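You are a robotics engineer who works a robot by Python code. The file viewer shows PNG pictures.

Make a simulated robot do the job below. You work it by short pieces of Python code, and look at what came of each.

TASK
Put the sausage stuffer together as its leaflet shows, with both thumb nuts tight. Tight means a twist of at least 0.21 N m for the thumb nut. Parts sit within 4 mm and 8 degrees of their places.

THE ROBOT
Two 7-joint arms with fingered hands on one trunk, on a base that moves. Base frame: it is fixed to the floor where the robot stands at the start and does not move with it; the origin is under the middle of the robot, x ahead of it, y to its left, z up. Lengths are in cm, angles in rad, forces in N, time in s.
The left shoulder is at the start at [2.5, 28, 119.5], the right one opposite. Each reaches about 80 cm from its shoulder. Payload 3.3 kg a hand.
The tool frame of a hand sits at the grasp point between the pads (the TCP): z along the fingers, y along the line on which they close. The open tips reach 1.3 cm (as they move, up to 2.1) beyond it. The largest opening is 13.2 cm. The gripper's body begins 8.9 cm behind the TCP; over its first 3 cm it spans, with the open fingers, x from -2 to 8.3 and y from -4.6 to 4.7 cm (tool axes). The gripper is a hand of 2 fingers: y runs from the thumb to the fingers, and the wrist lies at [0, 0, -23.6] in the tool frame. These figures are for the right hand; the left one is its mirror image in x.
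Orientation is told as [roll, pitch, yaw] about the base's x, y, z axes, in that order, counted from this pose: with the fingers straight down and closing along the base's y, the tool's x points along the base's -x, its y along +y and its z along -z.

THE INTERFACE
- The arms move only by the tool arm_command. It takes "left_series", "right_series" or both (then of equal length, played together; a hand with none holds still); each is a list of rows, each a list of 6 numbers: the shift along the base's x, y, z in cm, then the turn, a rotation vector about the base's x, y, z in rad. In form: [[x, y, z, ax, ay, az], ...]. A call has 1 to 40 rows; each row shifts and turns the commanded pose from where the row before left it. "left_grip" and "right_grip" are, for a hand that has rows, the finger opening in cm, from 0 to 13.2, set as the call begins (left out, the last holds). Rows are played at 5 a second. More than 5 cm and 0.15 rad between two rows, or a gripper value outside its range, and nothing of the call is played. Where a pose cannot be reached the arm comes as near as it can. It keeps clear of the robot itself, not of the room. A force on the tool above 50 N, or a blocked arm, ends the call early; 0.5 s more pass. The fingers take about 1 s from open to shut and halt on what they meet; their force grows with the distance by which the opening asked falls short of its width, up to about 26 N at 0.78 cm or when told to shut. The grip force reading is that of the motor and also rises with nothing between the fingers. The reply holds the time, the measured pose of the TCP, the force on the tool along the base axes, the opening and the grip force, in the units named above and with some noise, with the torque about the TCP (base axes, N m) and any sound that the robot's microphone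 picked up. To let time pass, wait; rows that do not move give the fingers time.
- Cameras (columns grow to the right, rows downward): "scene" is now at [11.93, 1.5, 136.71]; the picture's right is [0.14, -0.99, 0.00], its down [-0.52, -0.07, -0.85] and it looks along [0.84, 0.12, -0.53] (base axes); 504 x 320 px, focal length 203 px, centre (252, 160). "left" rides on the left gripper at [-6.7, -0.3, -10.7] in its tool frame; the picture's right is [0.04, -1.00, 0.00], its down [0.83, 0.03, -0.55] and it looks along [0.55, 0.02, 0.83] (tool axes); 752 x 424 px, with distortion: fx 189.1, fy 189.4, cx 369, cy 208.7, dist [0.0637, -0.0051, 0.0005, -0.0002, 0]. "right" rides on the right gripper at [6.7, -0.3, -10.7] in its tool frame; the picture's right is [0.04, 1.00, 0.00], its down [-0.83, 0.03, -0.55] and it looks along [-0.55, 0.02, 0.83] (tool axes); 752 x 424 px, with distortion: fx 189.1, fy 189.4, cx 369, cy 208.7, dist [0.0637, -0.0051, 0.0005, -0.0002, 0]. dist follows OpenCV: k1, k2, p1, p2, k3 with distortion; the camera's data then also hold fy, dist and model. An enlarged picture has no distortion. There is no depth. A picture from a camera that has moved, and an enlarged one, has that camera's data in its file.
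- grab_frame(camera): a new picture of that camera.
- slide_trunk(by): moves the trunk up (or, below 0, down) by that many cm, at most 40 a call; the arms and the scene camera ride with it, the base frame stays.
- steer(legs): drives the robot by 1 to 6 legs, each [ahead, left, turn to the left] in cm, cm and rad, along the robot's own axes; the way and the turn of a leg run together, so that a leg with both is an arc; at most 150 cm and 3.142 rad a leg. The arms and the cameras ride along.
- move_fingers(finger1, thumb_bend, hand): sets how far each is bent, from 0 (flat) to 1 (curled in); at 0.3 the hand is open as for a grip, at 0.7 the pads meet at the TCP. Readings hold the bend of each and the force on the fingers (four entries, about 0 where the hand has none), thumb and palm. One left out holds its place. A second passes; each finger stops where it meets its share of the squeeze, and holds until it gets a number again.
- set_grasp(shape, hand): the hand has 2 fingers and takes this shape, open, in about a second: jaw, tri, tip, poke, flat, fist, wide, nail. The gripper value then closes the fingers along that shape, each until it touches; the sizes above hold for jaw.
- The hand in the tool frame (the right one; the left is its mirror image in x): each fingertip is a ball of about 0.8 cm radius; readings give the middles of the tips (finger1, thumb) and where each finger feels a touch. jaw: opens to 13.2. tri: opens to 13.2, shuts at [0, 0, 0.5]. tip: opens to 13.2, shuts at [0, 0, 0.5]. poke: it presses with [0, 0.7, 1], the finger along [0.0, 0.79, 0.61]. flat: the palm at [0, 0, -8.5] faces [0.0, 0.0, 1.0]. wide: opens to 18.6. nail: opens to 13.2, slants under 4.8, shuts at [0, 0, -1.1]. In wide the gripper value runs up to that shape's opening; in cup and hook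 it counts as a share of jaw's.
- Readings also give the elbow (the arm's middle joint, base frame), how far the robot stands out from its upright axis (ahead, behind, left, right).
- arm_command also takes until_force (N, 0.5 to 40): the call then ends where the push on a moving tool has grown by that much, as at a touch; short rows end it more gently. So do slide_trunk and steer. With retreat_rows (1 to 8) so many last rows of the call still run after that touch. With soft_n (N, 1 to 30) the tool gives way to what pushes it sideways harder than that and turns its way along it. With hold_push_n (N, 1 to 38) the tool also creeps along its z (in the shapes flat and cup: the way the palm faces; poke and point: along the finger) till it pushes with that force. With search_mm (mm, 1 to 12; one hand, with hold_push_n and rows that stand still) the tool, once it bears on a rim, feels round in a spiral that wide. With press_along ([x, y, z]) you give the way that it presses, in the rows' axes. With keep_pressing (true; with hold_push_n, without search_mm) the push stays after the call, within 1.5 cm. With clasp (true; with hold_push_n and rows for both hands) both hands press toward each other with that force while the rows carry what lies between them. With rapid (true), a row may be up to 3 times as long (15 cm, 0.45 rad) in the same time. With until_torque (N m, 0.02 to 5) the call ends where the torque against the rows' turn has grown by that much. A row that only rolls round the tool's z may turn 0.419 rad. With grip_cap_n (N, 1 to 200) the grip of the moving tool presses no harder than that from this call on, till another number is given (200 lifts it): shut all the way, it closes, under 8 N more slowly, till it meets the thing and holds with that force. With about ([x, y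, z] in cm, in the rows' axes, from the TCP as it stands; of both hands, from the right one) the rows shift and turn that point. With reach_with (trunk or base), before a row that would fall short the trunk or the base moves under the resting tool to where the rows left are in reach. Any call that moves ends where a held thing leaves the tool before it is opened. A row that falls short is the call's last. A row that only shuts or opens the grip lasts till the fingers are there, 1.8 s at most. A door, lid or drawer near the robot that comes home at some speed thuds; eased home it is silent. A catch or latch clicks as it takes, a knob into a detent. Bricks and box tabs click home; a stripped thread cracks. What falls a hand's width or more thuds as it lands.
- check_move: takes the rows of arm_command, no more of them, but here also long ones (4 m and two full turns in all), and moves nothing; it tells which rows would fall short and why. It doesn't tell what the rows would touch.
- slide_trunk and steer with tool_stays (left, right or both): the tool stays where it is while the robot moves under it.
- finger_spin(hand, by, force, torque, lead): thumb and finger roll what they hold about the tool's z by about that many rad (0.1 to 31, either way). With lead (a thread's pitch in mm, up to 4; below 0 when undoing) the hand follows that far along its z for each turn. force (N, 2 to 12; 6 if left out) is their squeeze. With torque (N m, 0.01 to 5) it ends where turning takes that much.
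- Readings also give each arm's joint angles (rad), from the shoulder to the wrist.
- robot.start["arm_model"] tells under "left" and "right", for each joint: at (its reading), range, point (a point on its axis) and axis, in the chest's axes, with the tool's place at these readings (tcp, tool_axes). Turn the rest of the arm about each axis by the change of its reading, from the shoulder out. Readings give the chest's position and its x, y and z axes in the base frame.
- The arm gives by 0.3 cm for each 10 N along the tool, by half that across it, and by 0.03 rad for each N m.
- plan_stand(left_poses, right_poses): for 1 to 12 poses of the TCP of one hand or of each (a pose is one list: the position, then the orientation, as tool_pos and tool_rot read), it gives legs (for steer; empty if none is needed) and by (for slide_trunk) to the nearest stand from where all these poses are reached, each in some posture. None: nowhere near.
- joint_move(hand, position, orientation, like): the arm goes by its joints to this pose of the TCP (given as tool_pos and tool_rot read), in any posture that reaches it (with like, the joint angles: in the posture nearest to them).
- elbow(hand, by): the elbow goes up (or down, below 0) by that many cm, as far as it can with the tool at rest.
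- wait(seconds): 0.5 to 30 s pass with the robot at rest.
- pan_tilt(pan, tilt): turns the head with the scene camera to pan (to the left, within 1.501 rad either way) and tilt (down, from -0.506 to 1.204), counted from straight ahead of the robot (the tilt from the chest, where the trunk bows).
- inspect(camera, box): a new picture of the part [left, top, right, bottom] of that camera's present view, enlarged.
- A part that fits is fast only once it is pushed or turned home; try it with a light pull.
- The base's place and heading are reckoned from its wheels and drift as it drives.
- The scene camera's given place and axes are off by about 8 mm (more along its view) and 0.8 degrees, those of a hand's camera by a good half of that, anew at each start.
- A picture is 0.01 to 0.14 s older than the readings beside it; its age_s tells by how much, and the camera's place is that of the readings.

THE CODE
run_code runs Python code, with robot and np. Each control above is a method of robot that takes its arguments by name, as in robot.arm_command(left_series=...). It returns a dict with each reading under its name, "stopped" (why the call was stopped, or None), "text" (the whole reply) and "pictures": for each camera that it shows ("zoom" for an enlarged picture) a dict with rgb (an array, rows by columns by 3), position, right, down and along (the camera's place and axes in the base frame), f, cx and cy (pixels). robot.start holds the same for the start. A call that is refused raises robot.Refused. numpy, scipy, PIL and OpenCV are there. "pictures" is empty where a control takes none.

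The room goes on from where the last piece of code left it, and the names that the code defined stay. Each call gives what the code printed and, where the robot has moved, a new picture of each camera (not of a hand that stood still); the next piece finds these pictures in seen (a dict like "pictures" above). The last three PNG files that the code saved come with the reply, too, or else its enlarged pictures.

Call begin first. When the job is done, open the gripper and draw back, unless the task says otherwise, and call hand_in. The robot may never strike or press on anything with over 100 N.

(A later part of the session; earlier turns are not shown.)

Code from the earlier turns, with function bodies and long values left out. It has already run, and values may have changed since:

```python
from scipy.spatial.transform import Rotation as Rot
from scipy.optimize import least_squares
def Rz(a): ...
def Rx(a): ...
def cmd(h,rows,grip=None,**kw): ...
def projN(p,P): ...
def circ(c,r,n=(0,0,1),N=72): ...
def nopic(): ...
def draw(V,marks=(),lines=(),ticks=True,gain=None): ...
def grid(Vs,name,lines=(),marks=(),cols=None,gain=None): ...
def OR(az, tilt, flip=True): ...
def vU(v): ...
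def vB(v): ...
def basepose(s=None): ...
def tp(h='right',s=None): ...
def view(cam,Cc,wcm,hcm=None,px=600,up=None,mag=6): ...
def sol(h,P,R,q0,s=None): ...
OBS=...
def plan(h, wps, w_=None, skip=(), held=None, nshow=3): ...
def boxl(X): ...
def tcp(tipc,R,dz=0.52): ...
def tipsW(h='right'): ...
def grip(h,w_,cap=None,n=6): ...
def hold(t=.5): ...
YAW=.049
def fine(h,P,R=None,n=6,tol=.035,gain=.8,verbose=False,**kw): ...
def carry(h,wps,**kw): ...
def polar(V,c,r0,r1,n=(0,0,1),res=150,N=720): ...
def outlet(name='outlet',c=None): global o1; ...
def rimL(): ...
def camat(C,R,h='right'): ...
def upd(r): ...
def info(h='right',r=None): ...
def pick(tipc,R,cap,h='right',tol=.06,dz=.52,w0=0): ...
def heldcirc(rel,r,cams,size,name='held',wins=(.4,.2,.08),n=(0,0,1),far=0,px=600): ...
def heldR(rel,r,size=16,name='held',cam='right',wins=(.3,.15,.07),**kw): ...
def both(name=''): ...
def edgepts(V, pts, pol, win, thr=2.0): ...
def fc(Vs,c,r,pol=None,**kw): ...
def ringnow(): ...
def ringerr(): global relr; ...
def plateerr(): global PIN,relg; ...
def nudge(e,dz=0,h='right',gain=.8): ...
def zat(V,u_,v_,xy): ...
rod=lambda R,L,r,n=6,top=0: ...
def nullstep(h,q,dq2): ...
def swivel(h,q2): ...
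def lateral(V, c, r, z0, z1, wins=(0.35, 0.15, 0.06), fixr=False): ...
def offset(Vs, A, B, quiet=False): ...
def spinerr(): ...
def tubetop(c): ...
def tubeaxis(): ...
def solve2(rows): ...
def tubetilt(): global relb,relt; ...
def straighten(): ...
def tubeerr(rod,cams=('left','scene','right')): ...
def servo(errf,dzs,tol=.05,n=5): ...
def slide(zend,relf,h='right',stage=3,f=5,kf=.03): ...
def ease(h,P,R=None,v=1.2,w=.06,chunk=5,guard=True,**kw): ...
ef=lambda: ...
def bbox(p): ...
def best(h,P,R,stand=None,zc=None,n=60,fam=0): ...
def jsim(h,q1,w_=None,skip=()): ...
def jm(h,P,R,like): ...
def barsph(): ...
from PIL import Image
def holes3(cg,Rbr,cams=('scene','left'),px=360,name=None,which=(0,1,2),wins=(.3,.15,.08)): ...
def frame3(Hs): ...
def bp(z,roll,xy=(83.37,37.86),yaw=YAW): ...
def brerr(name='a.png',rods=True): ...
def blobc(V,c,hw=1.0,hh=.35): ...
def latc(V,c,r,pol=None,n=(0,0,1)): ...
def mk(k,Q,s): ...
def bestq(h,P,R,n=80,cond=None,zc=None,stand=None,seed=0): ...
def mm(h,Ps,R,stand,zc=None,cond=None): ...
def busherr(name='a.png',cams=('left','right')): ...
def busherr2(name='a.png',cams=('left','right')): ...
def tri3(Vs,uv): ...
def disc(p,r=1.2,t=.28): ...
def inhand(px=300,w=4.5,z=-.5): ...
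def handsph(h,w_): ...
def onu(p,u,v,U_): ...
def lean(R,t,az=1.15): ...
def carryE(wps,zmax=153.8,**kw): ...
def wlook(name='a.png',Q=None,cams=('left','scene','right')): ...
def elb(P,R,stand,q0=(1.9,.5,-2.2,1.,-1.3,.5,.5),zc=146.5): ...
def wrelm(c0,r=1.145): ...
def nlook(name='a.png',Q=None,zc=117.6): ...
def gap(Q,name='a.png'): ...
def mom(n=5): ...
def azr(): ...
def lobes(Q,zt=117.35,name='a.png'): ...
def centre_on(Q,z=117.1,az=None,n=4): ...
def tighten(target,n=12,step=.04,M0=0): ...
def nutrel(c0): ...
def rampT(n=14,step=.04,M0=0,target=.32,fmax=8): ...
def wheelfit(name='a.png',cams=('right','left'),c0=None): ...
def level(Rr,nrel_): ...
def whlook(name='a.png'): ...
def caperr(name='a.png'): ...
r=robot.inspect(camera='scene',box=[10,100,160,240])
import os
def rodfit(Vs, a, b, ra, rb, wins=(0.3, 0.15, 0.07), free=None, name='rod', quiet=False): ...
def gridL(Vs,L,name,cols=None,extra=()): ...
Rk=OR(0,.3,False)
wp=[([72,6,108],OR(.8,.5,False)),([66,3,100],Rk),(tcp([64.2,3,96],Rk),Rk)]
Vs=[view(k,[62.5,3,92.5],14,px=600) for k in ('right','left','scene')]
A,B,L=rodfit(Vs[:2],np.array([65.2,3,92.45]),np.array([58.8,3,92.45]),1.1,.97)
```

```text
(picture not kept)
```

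```python
Rk=OR(-.015,.3,False)
fine('right',tcp([64.3,3.14,94.3],Rk),Rk,n=3,tol=.06)
ok=pick([64.3,3.14,92.33],Rk,15);print(tipsW())
cmd('right',[[0,0,.25,0,0,0]]*5+[[0]*6])
for i in range(2):
    r=hold(4);print(r['right_width'],r['right_grasp_force'],r['right_finger forces'],r.get('right_touch'))
P,R=tp('right');zc=P[2]-.45
Vs=[view(k,[62.5,3.15,zc],14,px=600) for k in ('right','left','scene')]
A,B,L=rodfit(Vs[:2],np.array([62.8,3.15,zc]),np.array([57.5,3.2,zc]),1.06,.955);gridL(Vs,L,'a.png');print(P)
```

```text
pos err [-0.03  0.01  0.02]
r P [64.19  3.14 92.82] az 3.129 tilt 0.301 yr 0.002 F [ 0.3  0.7 -0.1] M [0.01 0.01 0.01] w 1.94 g 14.6 q [ 0.4  1.1 -1.5  2.1 -0.4 -1.1  0.7]
  forces [12.6, 0.1, 0.1, 0.0, 12.5, 0.1] touch [[0.04, 1.09, 0.33], [0.0, -1.03, 0.47]]
[[64.36  4.77 92.44]
 [64.24  1.59 92.43]]
1.94 15.2 [12.6, 0.0, 0.0, 0.0, 12.5, 0.1] [[0.05, 1.04, 0.42], [0.05, -0.98, 0.44]]
1.95 14.7 [13.2, 0.0, 0.0, 0.0, 13.3, 0.1] [[0.02, 1.1, 0.38], [0.06, -1.02, 0.39]]
rod [62.8   3.39 93.64] [57.5   3.45 93.52] dr 0.003 med 0.005 n 58
[64.14  3.27 93.92]
at 2083 s; pictures: scene, right, a.png, none.png
```

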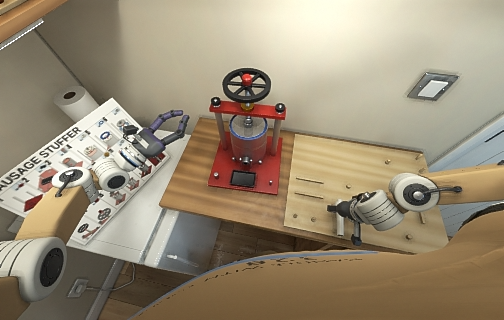

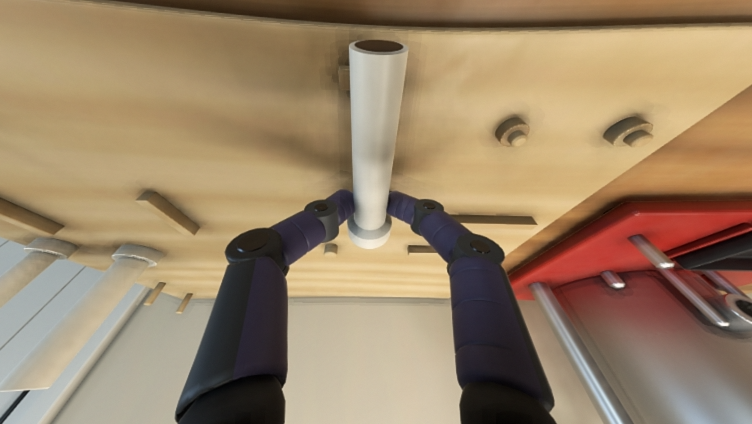

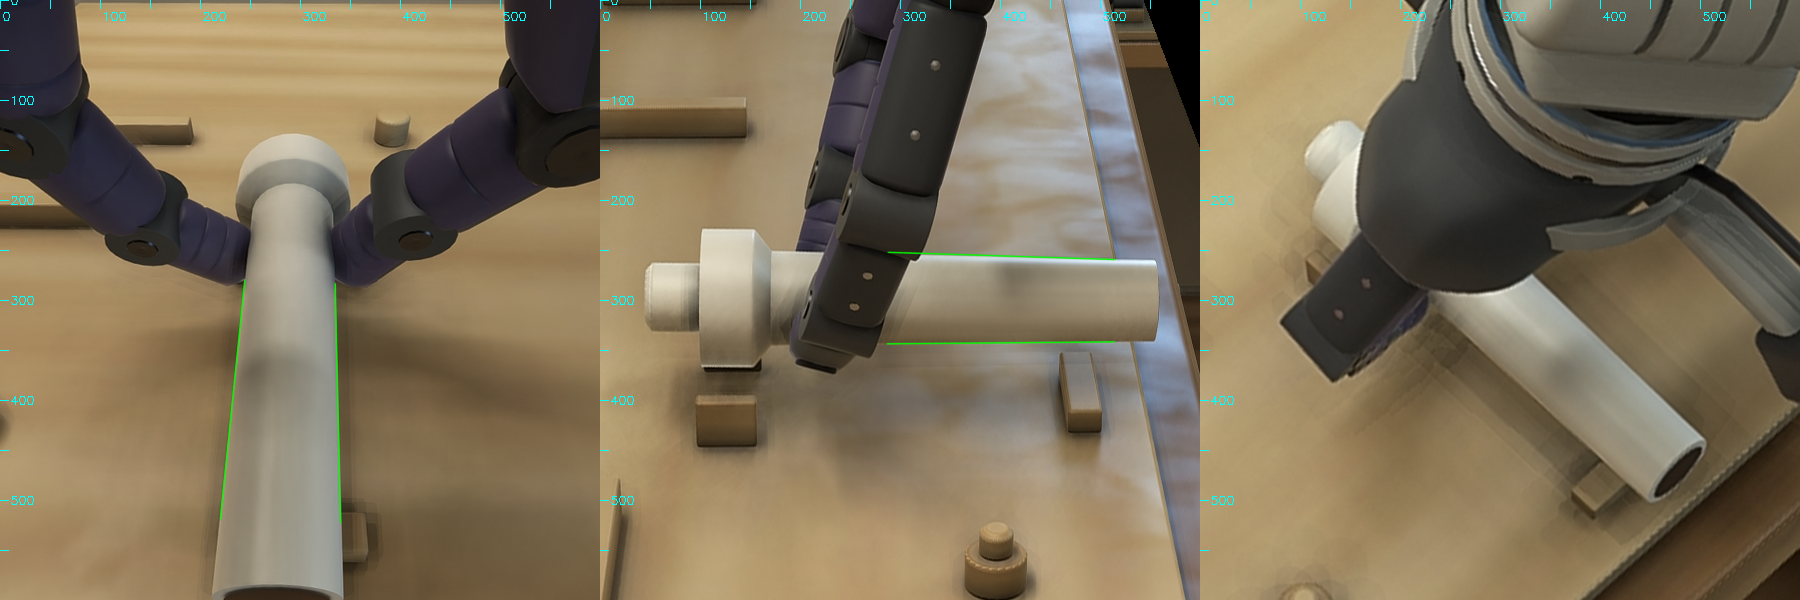

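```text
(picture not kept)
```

```python
axn=(A-B)/np.linalg.norm(A-B);sp0=A+axn*(68.43-A[0]);axrel=R.T@axn;sprel=R.T@(sp0-P);print(axrel,sprel)
OBS.pop('noz',None)
Rl=OR(-1.0,1.3,False);Pl=camat((62,57,113),Rl,'left');plan('left',[(tp('left')[0]+[-5,1,-3],OR(-.7,1.6,False)),(Pl,Rl)])
```

```text
[-0.96 -0.    0.27] [-4.05  0.1   1.41]
 -> [ 70.1   56.4  113.85] margin 0.57 [ 0.7  0.3 -0.7  0.8 -0.9  0.7  1.7] sideshelf-elbow 8.1; bridge5-tip 8.4; nutL-tip 9.1
 -> [ 66.85  49.99 103.68] margin 0.41 [ 0.9  0.2 -1.5  0.4 -0.5  1.   2. ] sideshelf-elbow 5.7; pegL-tip 8.6; table-tip 10.8
  check: every row is in reach
at 2083 s; pictures: scene
```

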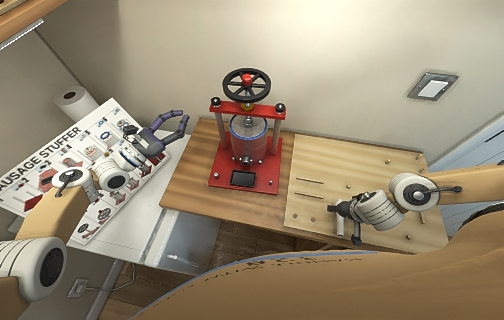

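```python
carry('left',[(tp('left')[0]+[-5,1,-3],OR(-.7,1.6,False)),(Pl,Rl)],v=1.6,until_force=6)
e1=np.array([np.cos(YAW),np.sin(YAW),0])
Vs=[view(k,[74.9,37.3,96.3],6,px=550) for k in ('left','scene')]
OC,orr=fc(Vs,[74.95,37.3,96.3],.85,'dark',n=e1,name='outlet hole')
grid(Vs,'a.png',lines=[circ(OC,orr,e1),circ(OC,1.3,e1)]);nopic()
```

```text
l P [ 66.84  49.83 103.73] az -1.006 tilt 1.301 yr -0.002 F [-0.3  0.1 -1.1] M [-0.   -0.02 -0.01] w 0.98 g 0.2 q [ 0.9  0.1 -1.4  0.3 -0.7  1.   1.8]
outlet hole  [74.78 37.15 96.3 ] r 0.844 med 0.007 n 158
at 2093 s; pictures: scene, left, a.png, none.png
```

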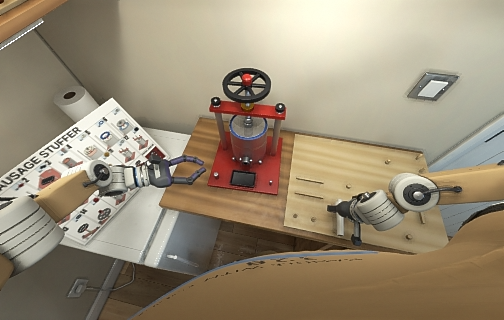

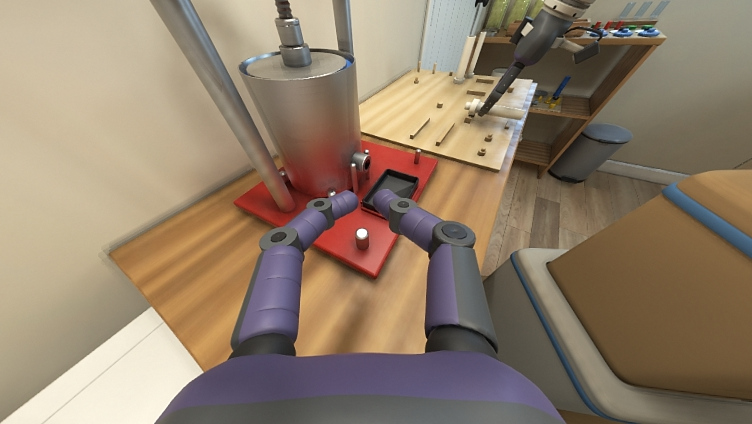

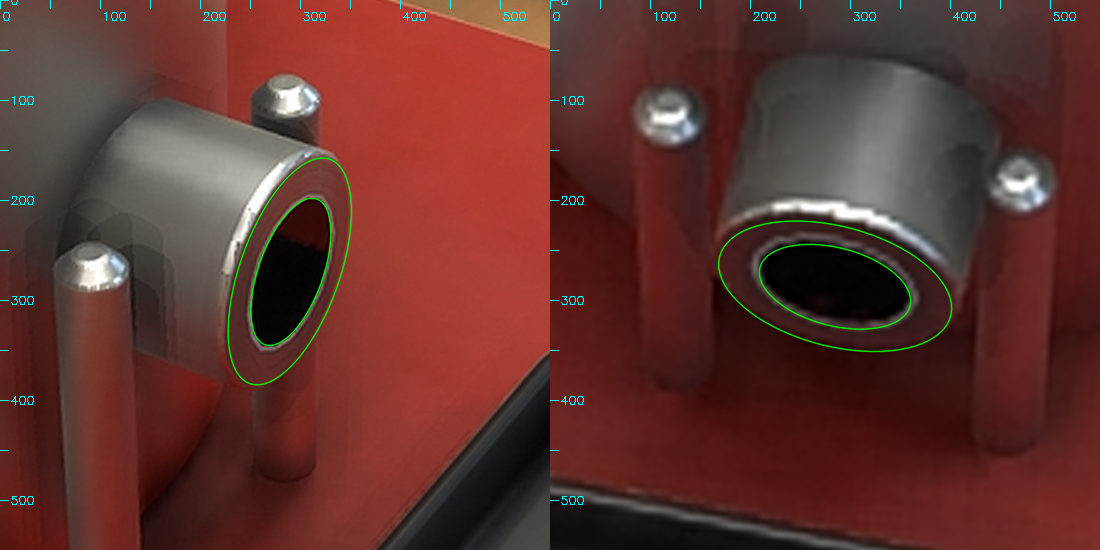

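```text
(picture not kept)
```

```python
e1=np.array([np.cos(.055),np.sin(.055),0])
def alignR(R0_,rel,target):
    a=R0_@rel;v=np.cross(a,target);return Rot.from_rotvec(v/np.linalg.norm(v)*np.arcsin(np.linalg.norm(v))).as_matrix()@R0_
Ri=alignR(Rz(.055)@Rx(.5)@OR(0,.3,False),axrel,e1)
Pi=OC-e1*1.0-Ri@sprel
P,R=tp('right')
held=[(sprel-axrel*s,r_) for s,r_ in ((.6,.8),(2,1.7),(6,1.1),(9,1),(11.5,1))]
wp=[(P+[1,1,3],R),([68,15,98.5],Rx(.25)@R),([68.5,28,99],Ri),(Pi+[-.8,0,1.2],Ri),(Pi,Ri)]
plan('right',wp+[(Pi+e1*2.2,Ri)],w_=2,held=held,nshow=3)
ok=carry('right',wp,v=1.2,w=.05)
def nzlook(name='a.png',s=1.0):
    P,R=tp('right');sp=P+R@sprel;ax=R@axrel
    Vs=[view(k,OC-e1*.6,6,px=550) for k in ('left','scene','right')]
    oc,_=fc(Vs[:2],OC,.85,'dark',n=e1,name='outlet',fixr=True) if s>.8 else (OC,0)
    grid(Vs,name,lines=[circ(oc,.85,e1),circ(oc-e1*((oc-sp)@e1+.12),.8,e1),circ(oc-e1*((oc-sp)@e1+1.25),1.6,e1)]);nopic();print('spigot by arm',sp-OC);return Vs
Vs=nzlook()
```

```text
-> [65.14  4.27 96.92] margin 0.32 [ 0.4  1.1 -1.2  2.2 -1.  -1.1  1.2] table-HELD 2.2; pegC-j1 17.2; pegR-j1 18.7
 -> [68.  15.  98.5] margin 0.32 [ 0.4  1.  -1.1  2.1 -0.8 -1.   1. ] table-HELD 4.4; pegR-tip 9.9; bridge0-HELD 14.7
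 -> [68.5 28.  99. ] margin 0.40 [ 0.4  0.7 -1.   1.9 -0.6 -0.8  0.8] pegR-HELD 2.4; table-tip 5.0; tray-HELD 6.3
 -> [68.71 36.66 97.67] margin 0.62 [ 0.5  0.4 -1.1  1.7 -0.6 -0.9  0.7] tray-tip 2.2; pegR-tip 2.3; tallR-HELD 2.5
 -> [69.51 36.66 96.47] margin 0.84 [ 0.5  0.4 -1.1  1.6 -0.5 -0.9  0.6] tray-tip 1.0; tallR-HELD 2.0; tallL-HELD 2.3
 -> [71.71 36.78 96.47] margin 0.83 [ 0.5  0.4 -1.   1.5 -0.6 -0.8  0.6] tallR-HELD 0.5; cyl-HELD 0.6; wheelA-HELD 0.7
  check: every row is in reach
r P [69.55 36.52 96.49] az -3.082 tilt 0.568 yr 0.505 F [ 0.5 -0.2 -0.5] M [-0.03 -0.01 -0.02] w 1.95 g 14.9 q [ 0.6  0.5 -1.3  1.6 -0.5 -0.8  0.8]
outlet       [74.84 37.19 96.23] r 0.850 med 0.004 n 177 
spigot by arm [-0.97 -0.16  0.  ]
at 2108 s; pictures: scene, right, a.png, none.png
```

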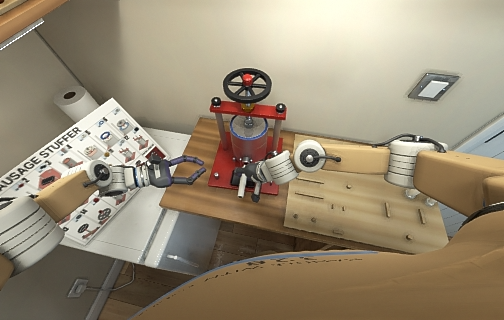

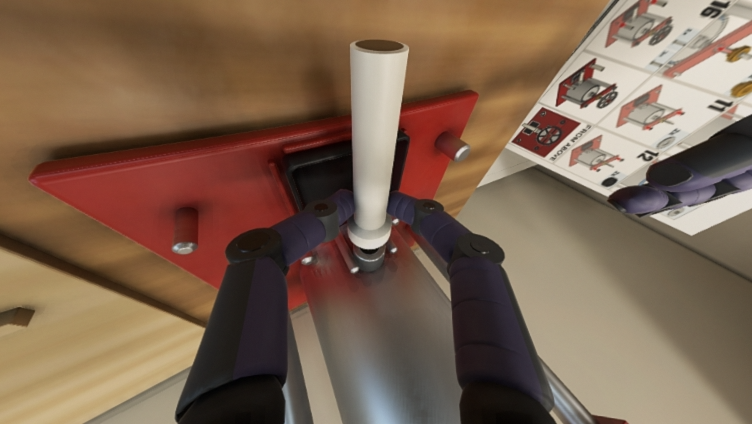

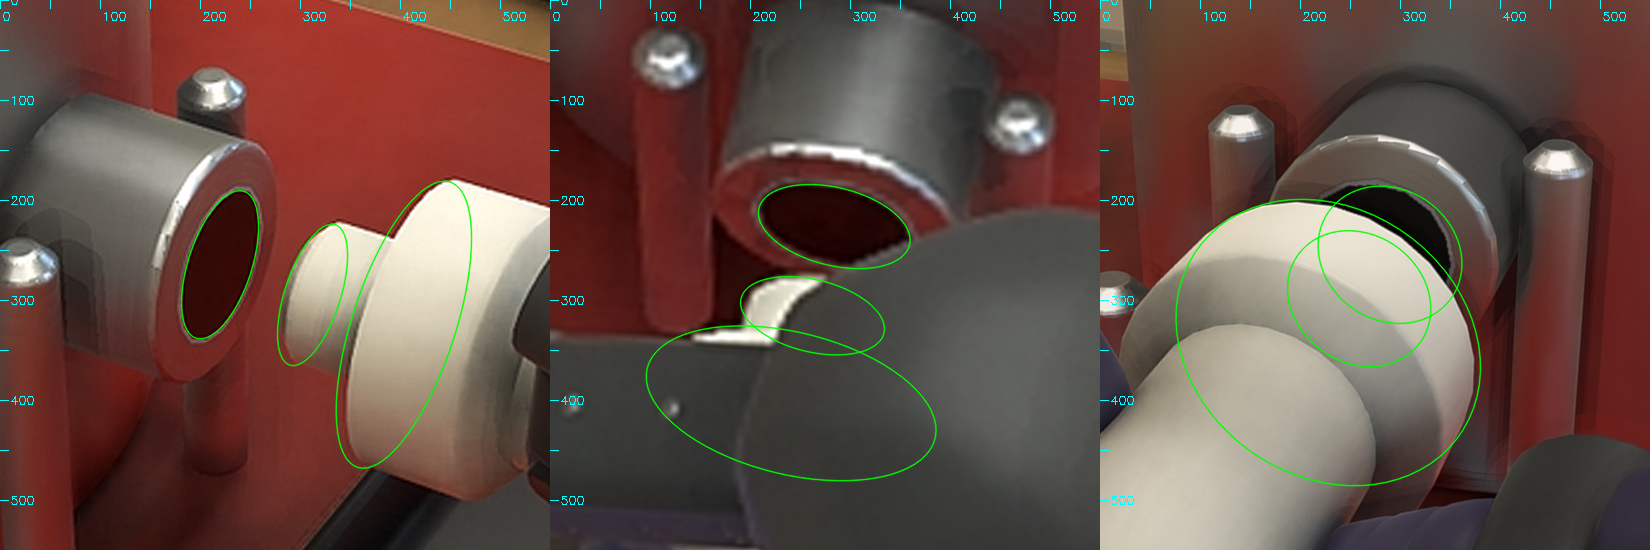

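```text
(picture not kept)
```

```python
r=cmd('right',[np.r_[vB(e1*.12+[0,.007,0]),0,0,0]]*6+[[0]*6]*2,until_force=2.5);info()
OC=np.array([74.84,37.19,96.23]);Vs=nzlook(s=0)
```

```text
r P [70.42 36.73 96.5 ] az -3.085 tilt 0.569 yr 0.506 F [0.  0.7 0.2] M [-0.04  0.01 -0.01] w 1.95 g 14.9 q [ 0.6  0.5 -1.3  1.6 -0.5 -0.8  0.8]
spigot by arm [-0.16  0.    0.09]
at 2110 s; pictures: scene, right, a.png, none.png
```

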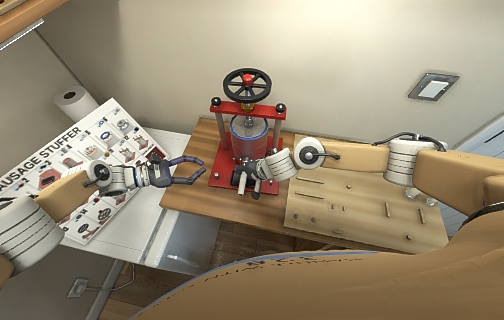

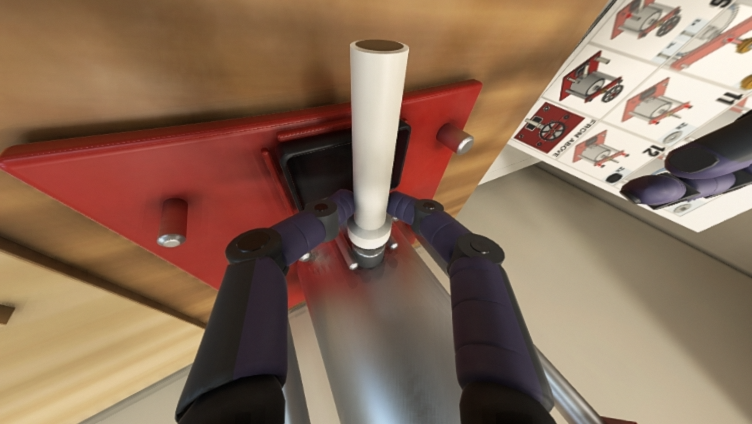

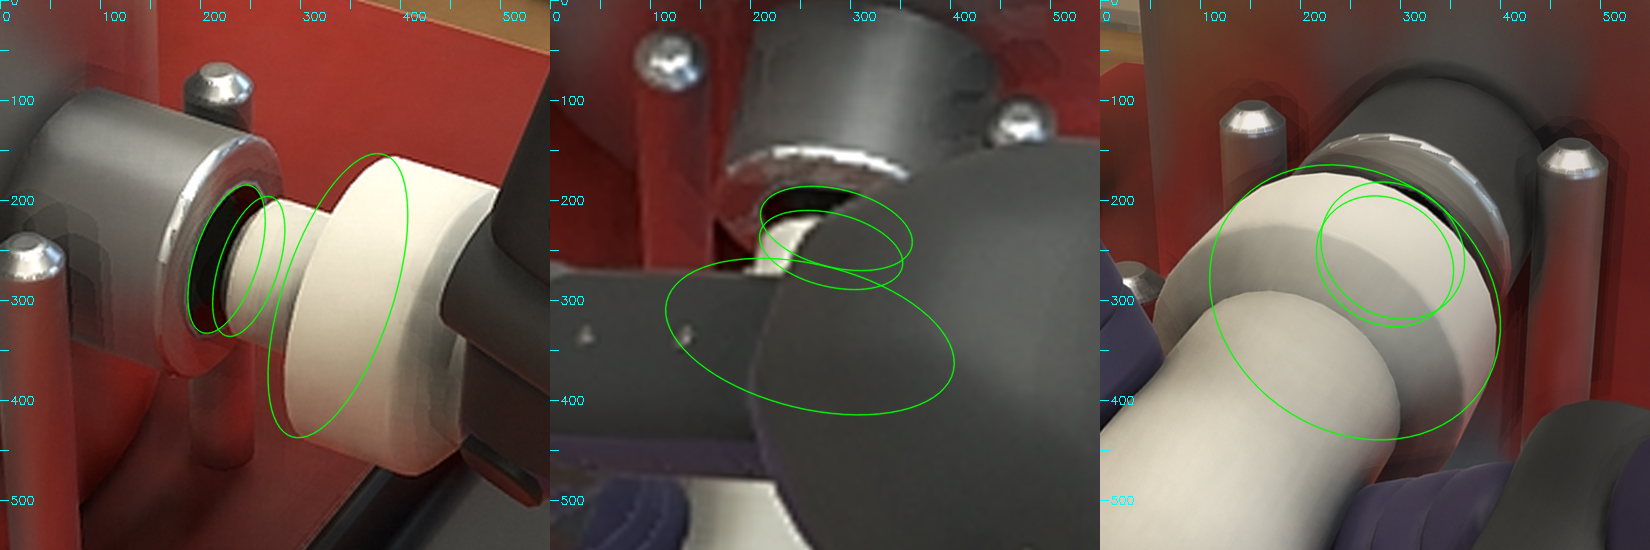

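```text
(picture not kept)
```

```python
r=cmd('right',[np.r_[vB(e1*.08),0,0,0]]*22,until_force=4);r=cmd('right',[[0]*6]*3);info();print(vU(r['right_mean force']))
Vs=[view(k,OC-e1*.6,6,px=500) for k in ('left','scene','right')];grid(Vs,'a.png');nopic()
```

```text
>> t=2114.7 heard: snap
  >> t=2114.7 stopped in row 22 (right hand): the force on the tool changed by as much as was asked; the commanded pose now lies on the row's line, as far along as the tool got
r P [71.95 36.78 96.54] az -3.084 tilt 0.571 yr 0.508 F [-2.1  1.7  1. ] M [0.03 0.01 0.01] w 1.95 g 15.5 q [ 0.7  0.5 -1.3  1.6 -0.5 -0.7  0.8]
[-1.92  1.54  0.66]
at 2115 s; pictures: scene, right, a.png, none.png
```

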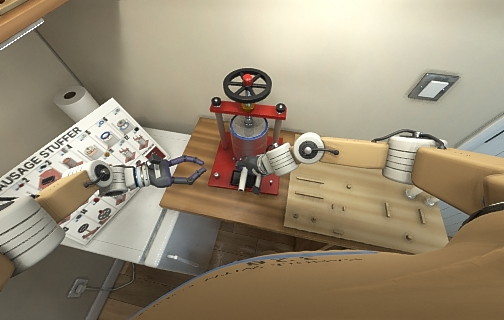

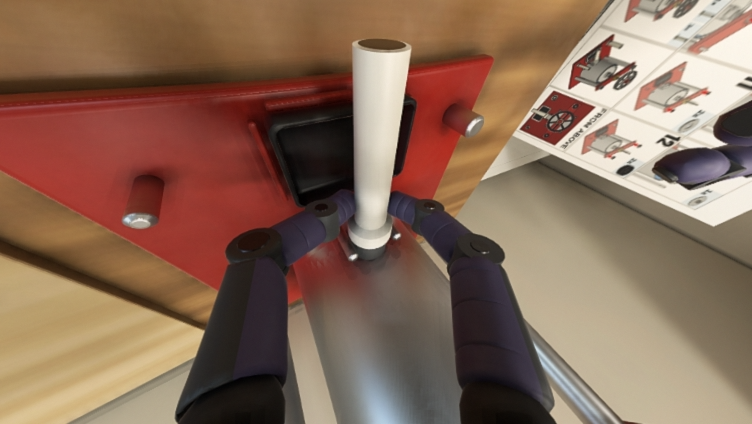

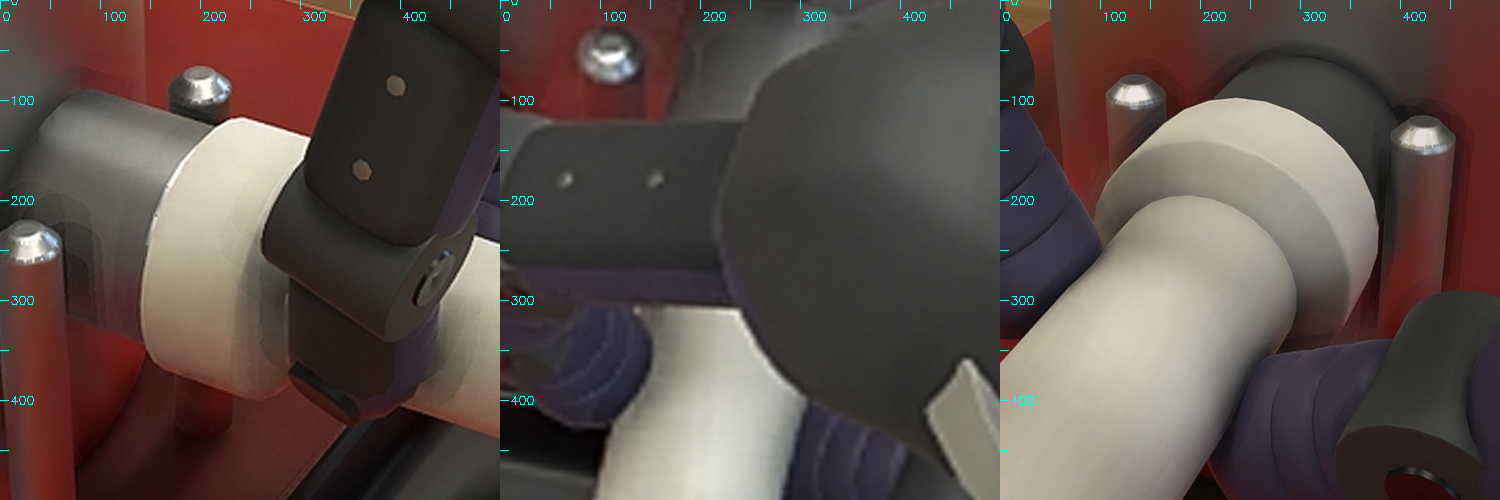

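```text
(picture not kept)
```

```python
import inspect as _i
import os,glob
print([ (f) for f in sorted(glob.glob('*.png'),key=os.path.getmtime)][:60])
print(os.getcwd())
info('right');info('left')
```

```text
['u0.png', 'leaf.png', 'leaf_b.png', 'leaf_a.png', 'o.png', 'c.png', 'scene.png', 'left.png', 'right.png', 'b.png', 'a.png', 'none.png']
/workdir/runs/start0
r P [71.95 36.78 96.54] az -3.084 tilt 0.571 yr 0.508 F [-2.1  1.7  1. ] M [0.03 0.01 0.01] w 1.95 g 15.5 q [ 0.7  0.5 -1.3  1.6 -0.5 -0.7  0.8]
l P [ 66.79  50.06 103.69] az -1.008 tilt 1.301 yr -0.003 F [-0.7 -0.2 -0.1] M [ 0.01 -0.03 -0.02] w 0.98 g 0.1 q [ 0.9  0.1 -1.4  0.3 -0.7  1.   1.8]
at 2115 s; pictures: none, as the robot has not moved
```

View /workdir/runs/start0/leaf_b.png

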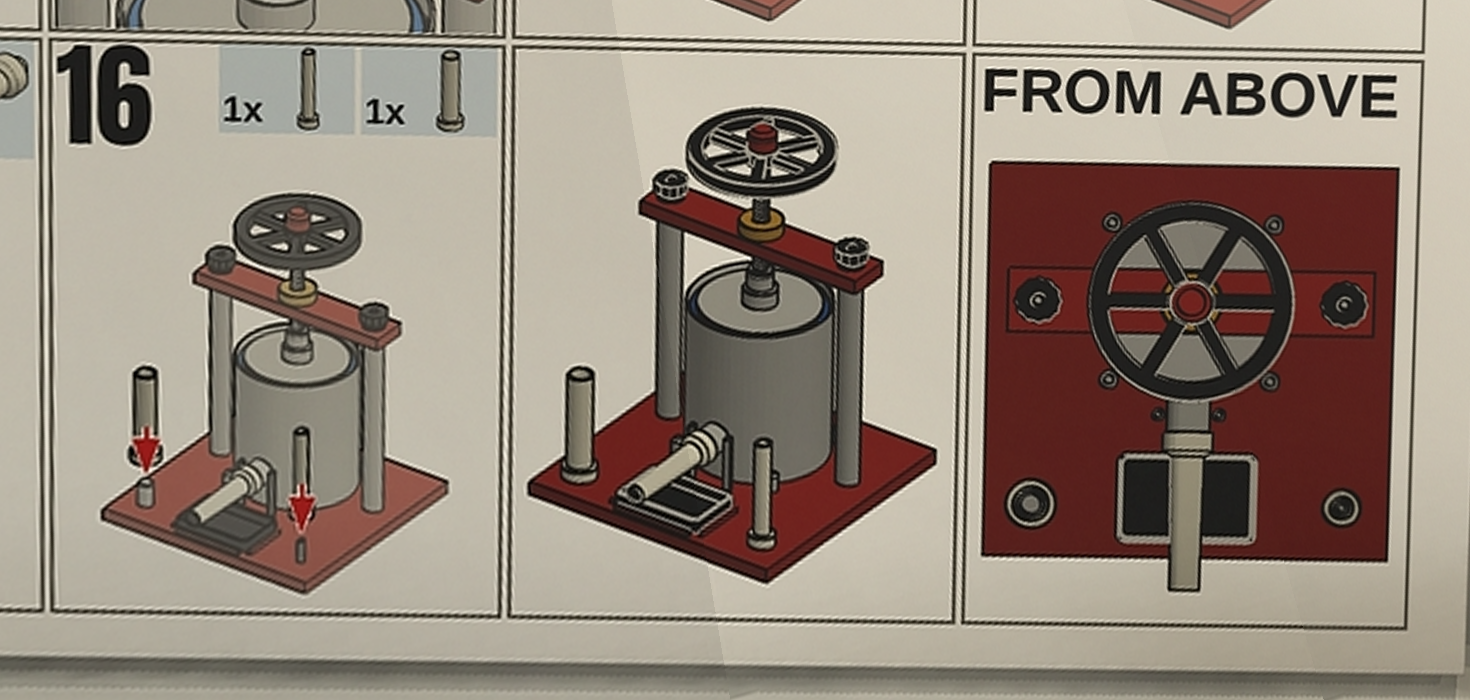

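View /workdir/runs/start0/leaf_a.png

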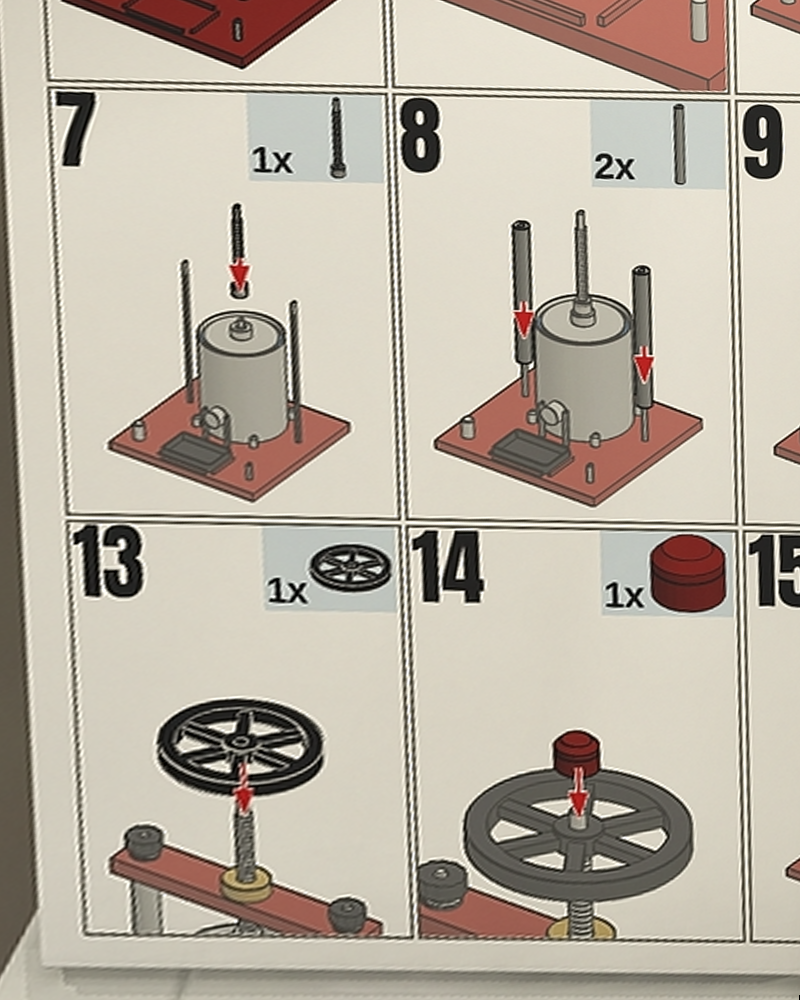

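View /workdir/runs/start0/leaf.png

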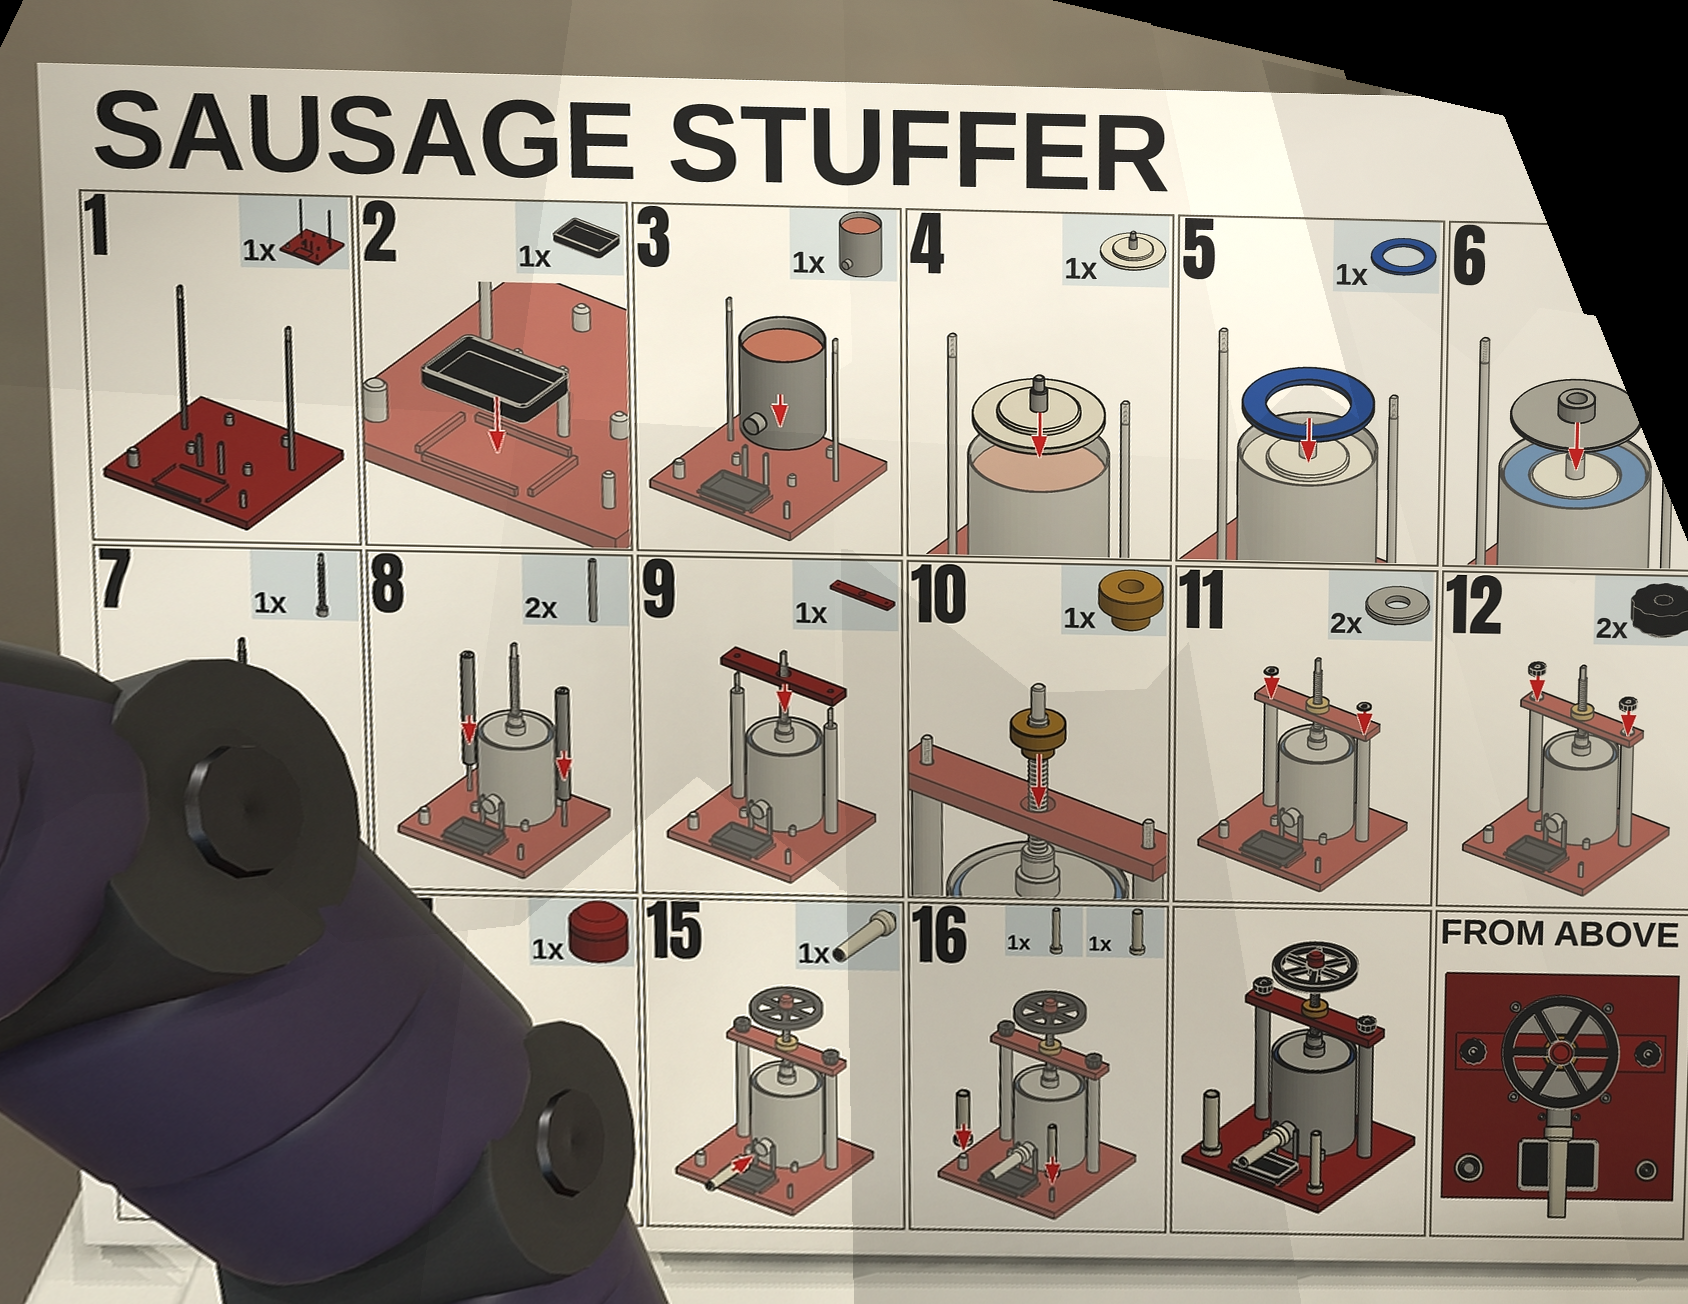

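```python
e1=np.array([np.cos(.055),np.sin(.055),0])
Pn0=tp('right')[0]
for i in range(8):
    r=cmd('right',[np.r_[vB(-e1*.04),0,0,0],[0]*6,[0]*6,[0]*6])
    F=vU(r['right_ft_force']);print(i,((tp('right')[0]-Pn0)@e1).round(3),F.round(1),r.get('sound'),r['stopped'])
    if F@e1>2.2: break
print(r['text'][-600:])
V1=view('left',(74,37.2,96.2),9,6,px=700);V2=view('scene',(73,37.2,96.2),14,9.333,px=700)
grid([V1,V2],'a.png');nopic()
```

```text
0 0.0 [-2.7  2.4  1.5] None None
1 -0.024 [0.5 1.6 1.1] None None
2 -0.036 [ 0.8  2.9 -0.1] None None
3 -0.043 [2.5 1.8 2.1] None None
.7, 0.0, 0.1, 0.0, 12.0, 0.0]
right_fingertips: [[-0.01, 1.73, 0.46], [0.04, -1.51, 0.23]]
right_touch: [[0.05, 1.23, 0.54], [0.04, -0.9, 0.41]]
right_joint angles: [0.665, 0.494, -1.264, 1.557, -0.529, -0.738, 0.794]
right_elbow: [63.98, 10.71, 125.52]
right joints allow a turn about the tool's z of: [3.491, -4.712]
trunk travel left (down, up): [-74.4, 1.7]
robot x, y, heading: [24.36, 30.13, 0.665]
stands out: [50.2, 30.4, 34.8, 46.6]
chest position: [24.94, 30.53, 146.27]
chest axes: [[0.7876, 0.6162, -0.0039], [-0.6162, 0.7876, 0.0002], [0.0032, 0.0023, 1.0]]
head pan, tilt: [-0.3, 1.002]
at 2119 s; pictures: scene, a.png, none.png
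```

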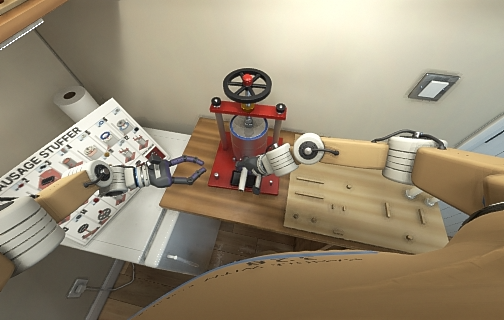

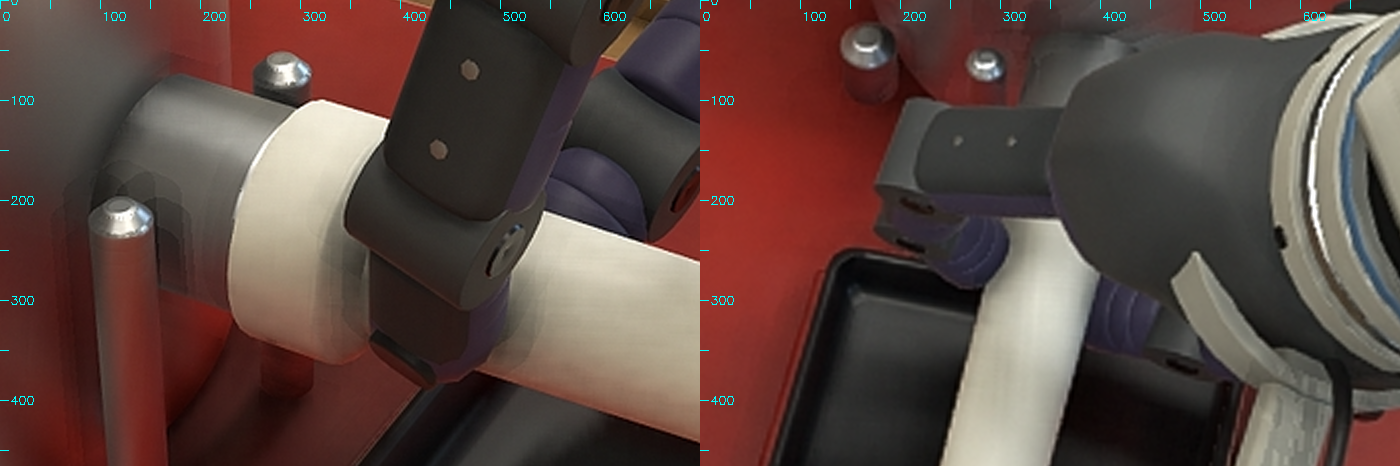

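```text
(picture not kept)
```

```python
r=cmd('right',[np.r_[vB(e1*.06),0,0,0],[0]*6,[0]*6,[0]*6]);info()
P,R=tp('right');print(R.round(2),tipsW())
for k,u in enumerate(np.arange(64.5,74,1.5)): OBS['noz%d'%k]=(u,37.19+(u-74.84)*.055,1.0,97.3)
OBS['nozcol']=(74.2,37.15,1.6,97.9)
r=grip('right',3.6,None,6);info();print(tipsW())
plan('right',[(P-R[:,2]*4,R),(P-R[:,2]*8,R)],w_=3.6)
```

```text
r P [71.93 36.76 96.53] az -3.086 tilt 0.571 yr 0.508 F [-0.6  2.9  1.5] M [ 0.04 -0.02 -0.02] w 1.94 g 15.4 q [ 0.7  0.5 -1.3  1.6 -0.5 -0.7  0.8]
[[-0.97 -0.05  0.24]
 [ 0.08  0.87  0.48]
 [-0.24  0.49 -0.84]] [[71.97 38.49 96.99]
 [72.02 35.56 95.59]]
r P [71.89 36.7  96.33] az -3.085 tilt 0.569 yr 0.505 F [-0.4  0.1  0.5] M [-0.   -0.01  0.03] w 3.60 g 0.0 q [ 0.7  0.5 -1.3  1.6 -0.5 -0.7  0.8]
[[71.86 39.25 97.11]
 [72.1  34.64 94.64]]
 -> [70.96 34.83 99.9 ] margin 0.77 [ 0.6  0.6 -1.1  1.7 -0.7 -0.8  0.9] noz5-tip 0.4; noz4-tip 0.6; nozcol-tip 0.7
 -> [ 69.98  32.9  103.26] margin 0.58 [ 0.7  0.6 -1.1  1.9 -0.9 -0.9  1.1] noz4-tip 3.5; nozcol-tip 3.6; noz5-tip 3.7
  check: every row is in reach
at 2122 s; pictures: scene, right
```

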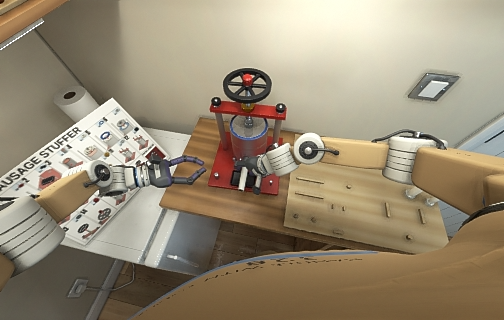

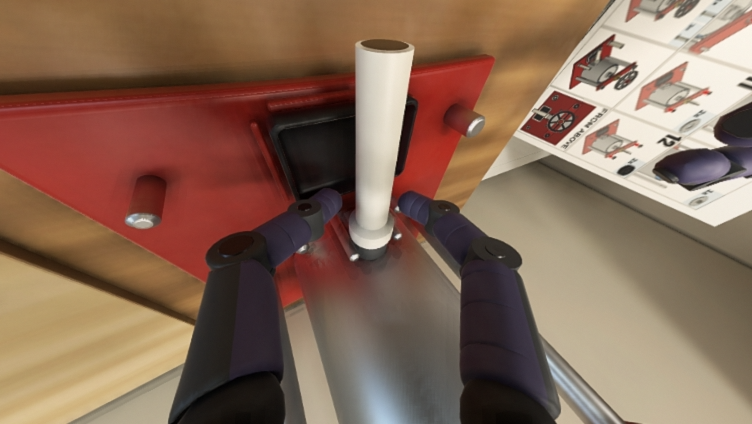

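```python
P,R=tp('right')
carry('right',[(P-R[:,2]*3,R)],v=2.5,guard=4) if 'guard' in _i.signature(ease).parameters else None
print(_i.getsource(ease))
carry('right',[(P-R[:,2]*8,R)])
V1=view('left',(71,37.0,96.2),16,10.666,px=700);V2=view('right',(71,37.2,96.2),16,10.666,px=700)
grid([V1,V2],'a.png');nopic()
```

```text
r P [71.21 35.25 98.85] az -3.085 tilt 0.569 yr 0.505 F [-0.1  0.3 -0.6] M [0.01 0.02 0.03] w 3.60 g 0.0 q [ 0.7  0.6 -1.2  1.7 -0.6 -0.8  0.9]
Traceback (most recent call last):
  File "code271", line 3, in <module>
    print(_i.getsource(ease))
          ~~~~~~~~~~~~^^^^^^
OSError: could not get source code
at 2123 s; pictures: scene, right
```

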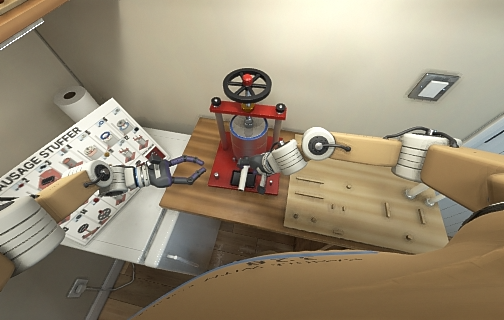

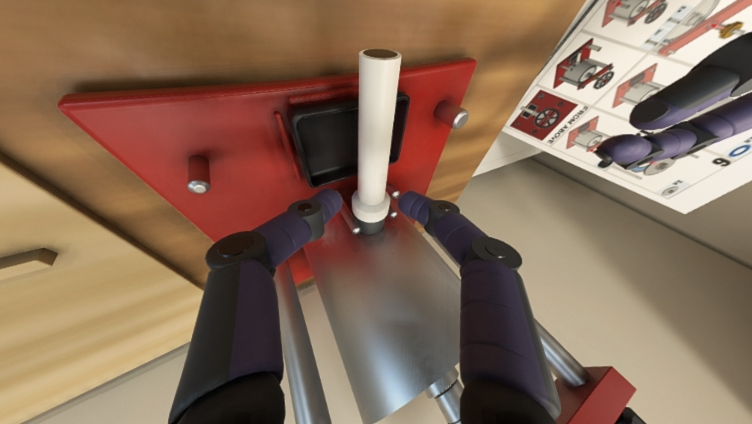

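```python
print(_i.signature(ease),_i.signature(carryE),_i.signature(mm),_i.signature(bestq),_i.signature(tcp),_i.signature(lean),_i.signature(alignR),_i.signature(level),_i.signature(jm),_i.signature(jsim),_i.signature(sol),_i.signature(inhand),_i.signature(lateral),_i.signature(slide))
carry('right',[(P-R[:,2]*8,R)])
V1=view('left',(71,37.0,96.2),16,10.666,px=700);V2=view('right',(71,37.2,96.2),16,10.666,px=700)
grid([V1,V2],'a.png');nopic()
print(basepose())
```

```text
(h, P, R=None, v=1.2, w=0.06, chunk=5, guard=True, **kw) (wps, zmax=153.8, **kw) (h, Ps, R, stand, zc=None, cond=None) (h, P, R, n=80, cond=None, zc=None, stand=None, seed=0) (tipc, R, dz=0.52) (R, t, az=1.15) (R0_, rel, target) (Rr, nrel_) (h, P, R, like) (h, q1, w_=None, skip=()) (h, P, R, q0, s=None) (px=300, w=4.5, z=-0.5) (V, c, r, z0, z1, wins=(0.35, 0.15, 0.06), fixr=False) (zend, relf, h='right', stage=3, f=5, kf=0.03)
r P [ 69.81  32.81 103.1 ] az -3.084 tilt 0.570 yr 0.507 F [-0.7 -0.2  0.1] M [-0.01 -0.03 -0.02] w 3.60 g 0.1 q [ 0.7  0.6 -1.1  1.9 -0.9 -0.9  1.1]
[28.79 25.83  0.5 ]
at 2125 s; pictures: scene, right, a.png, none.png
```

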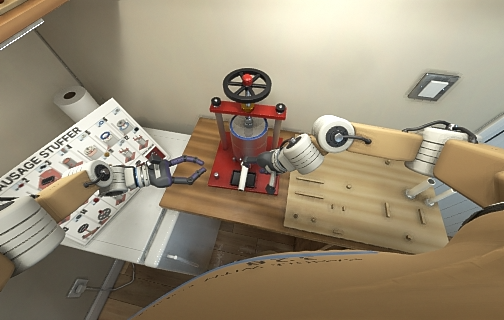

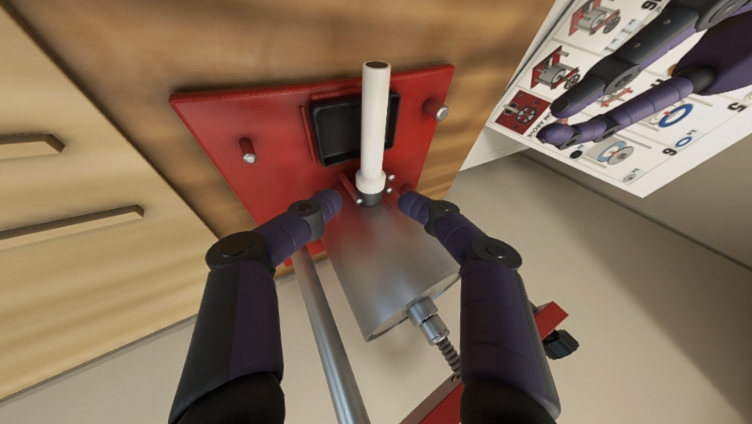

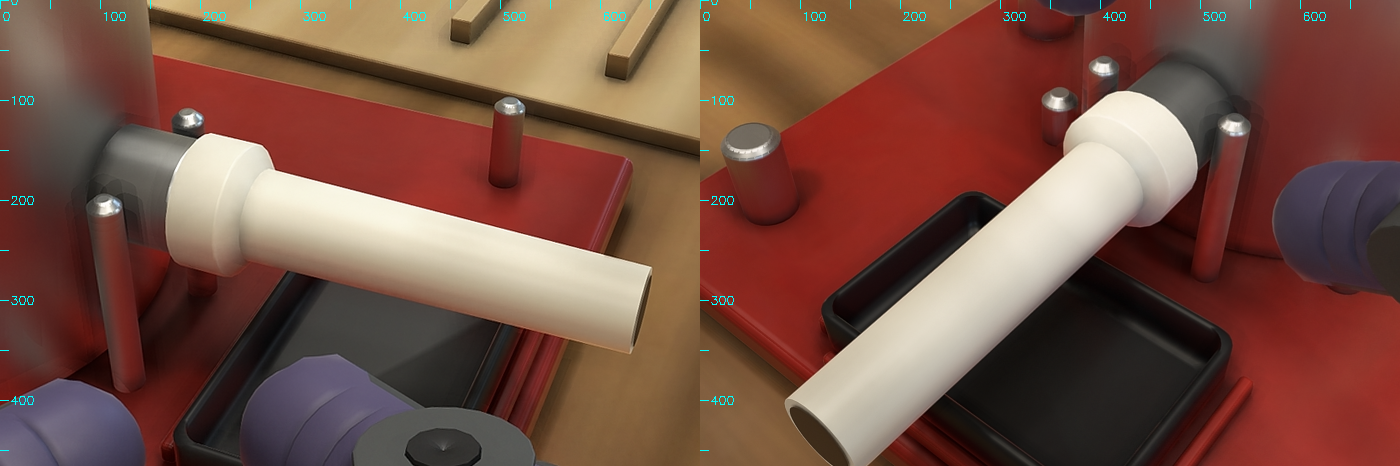

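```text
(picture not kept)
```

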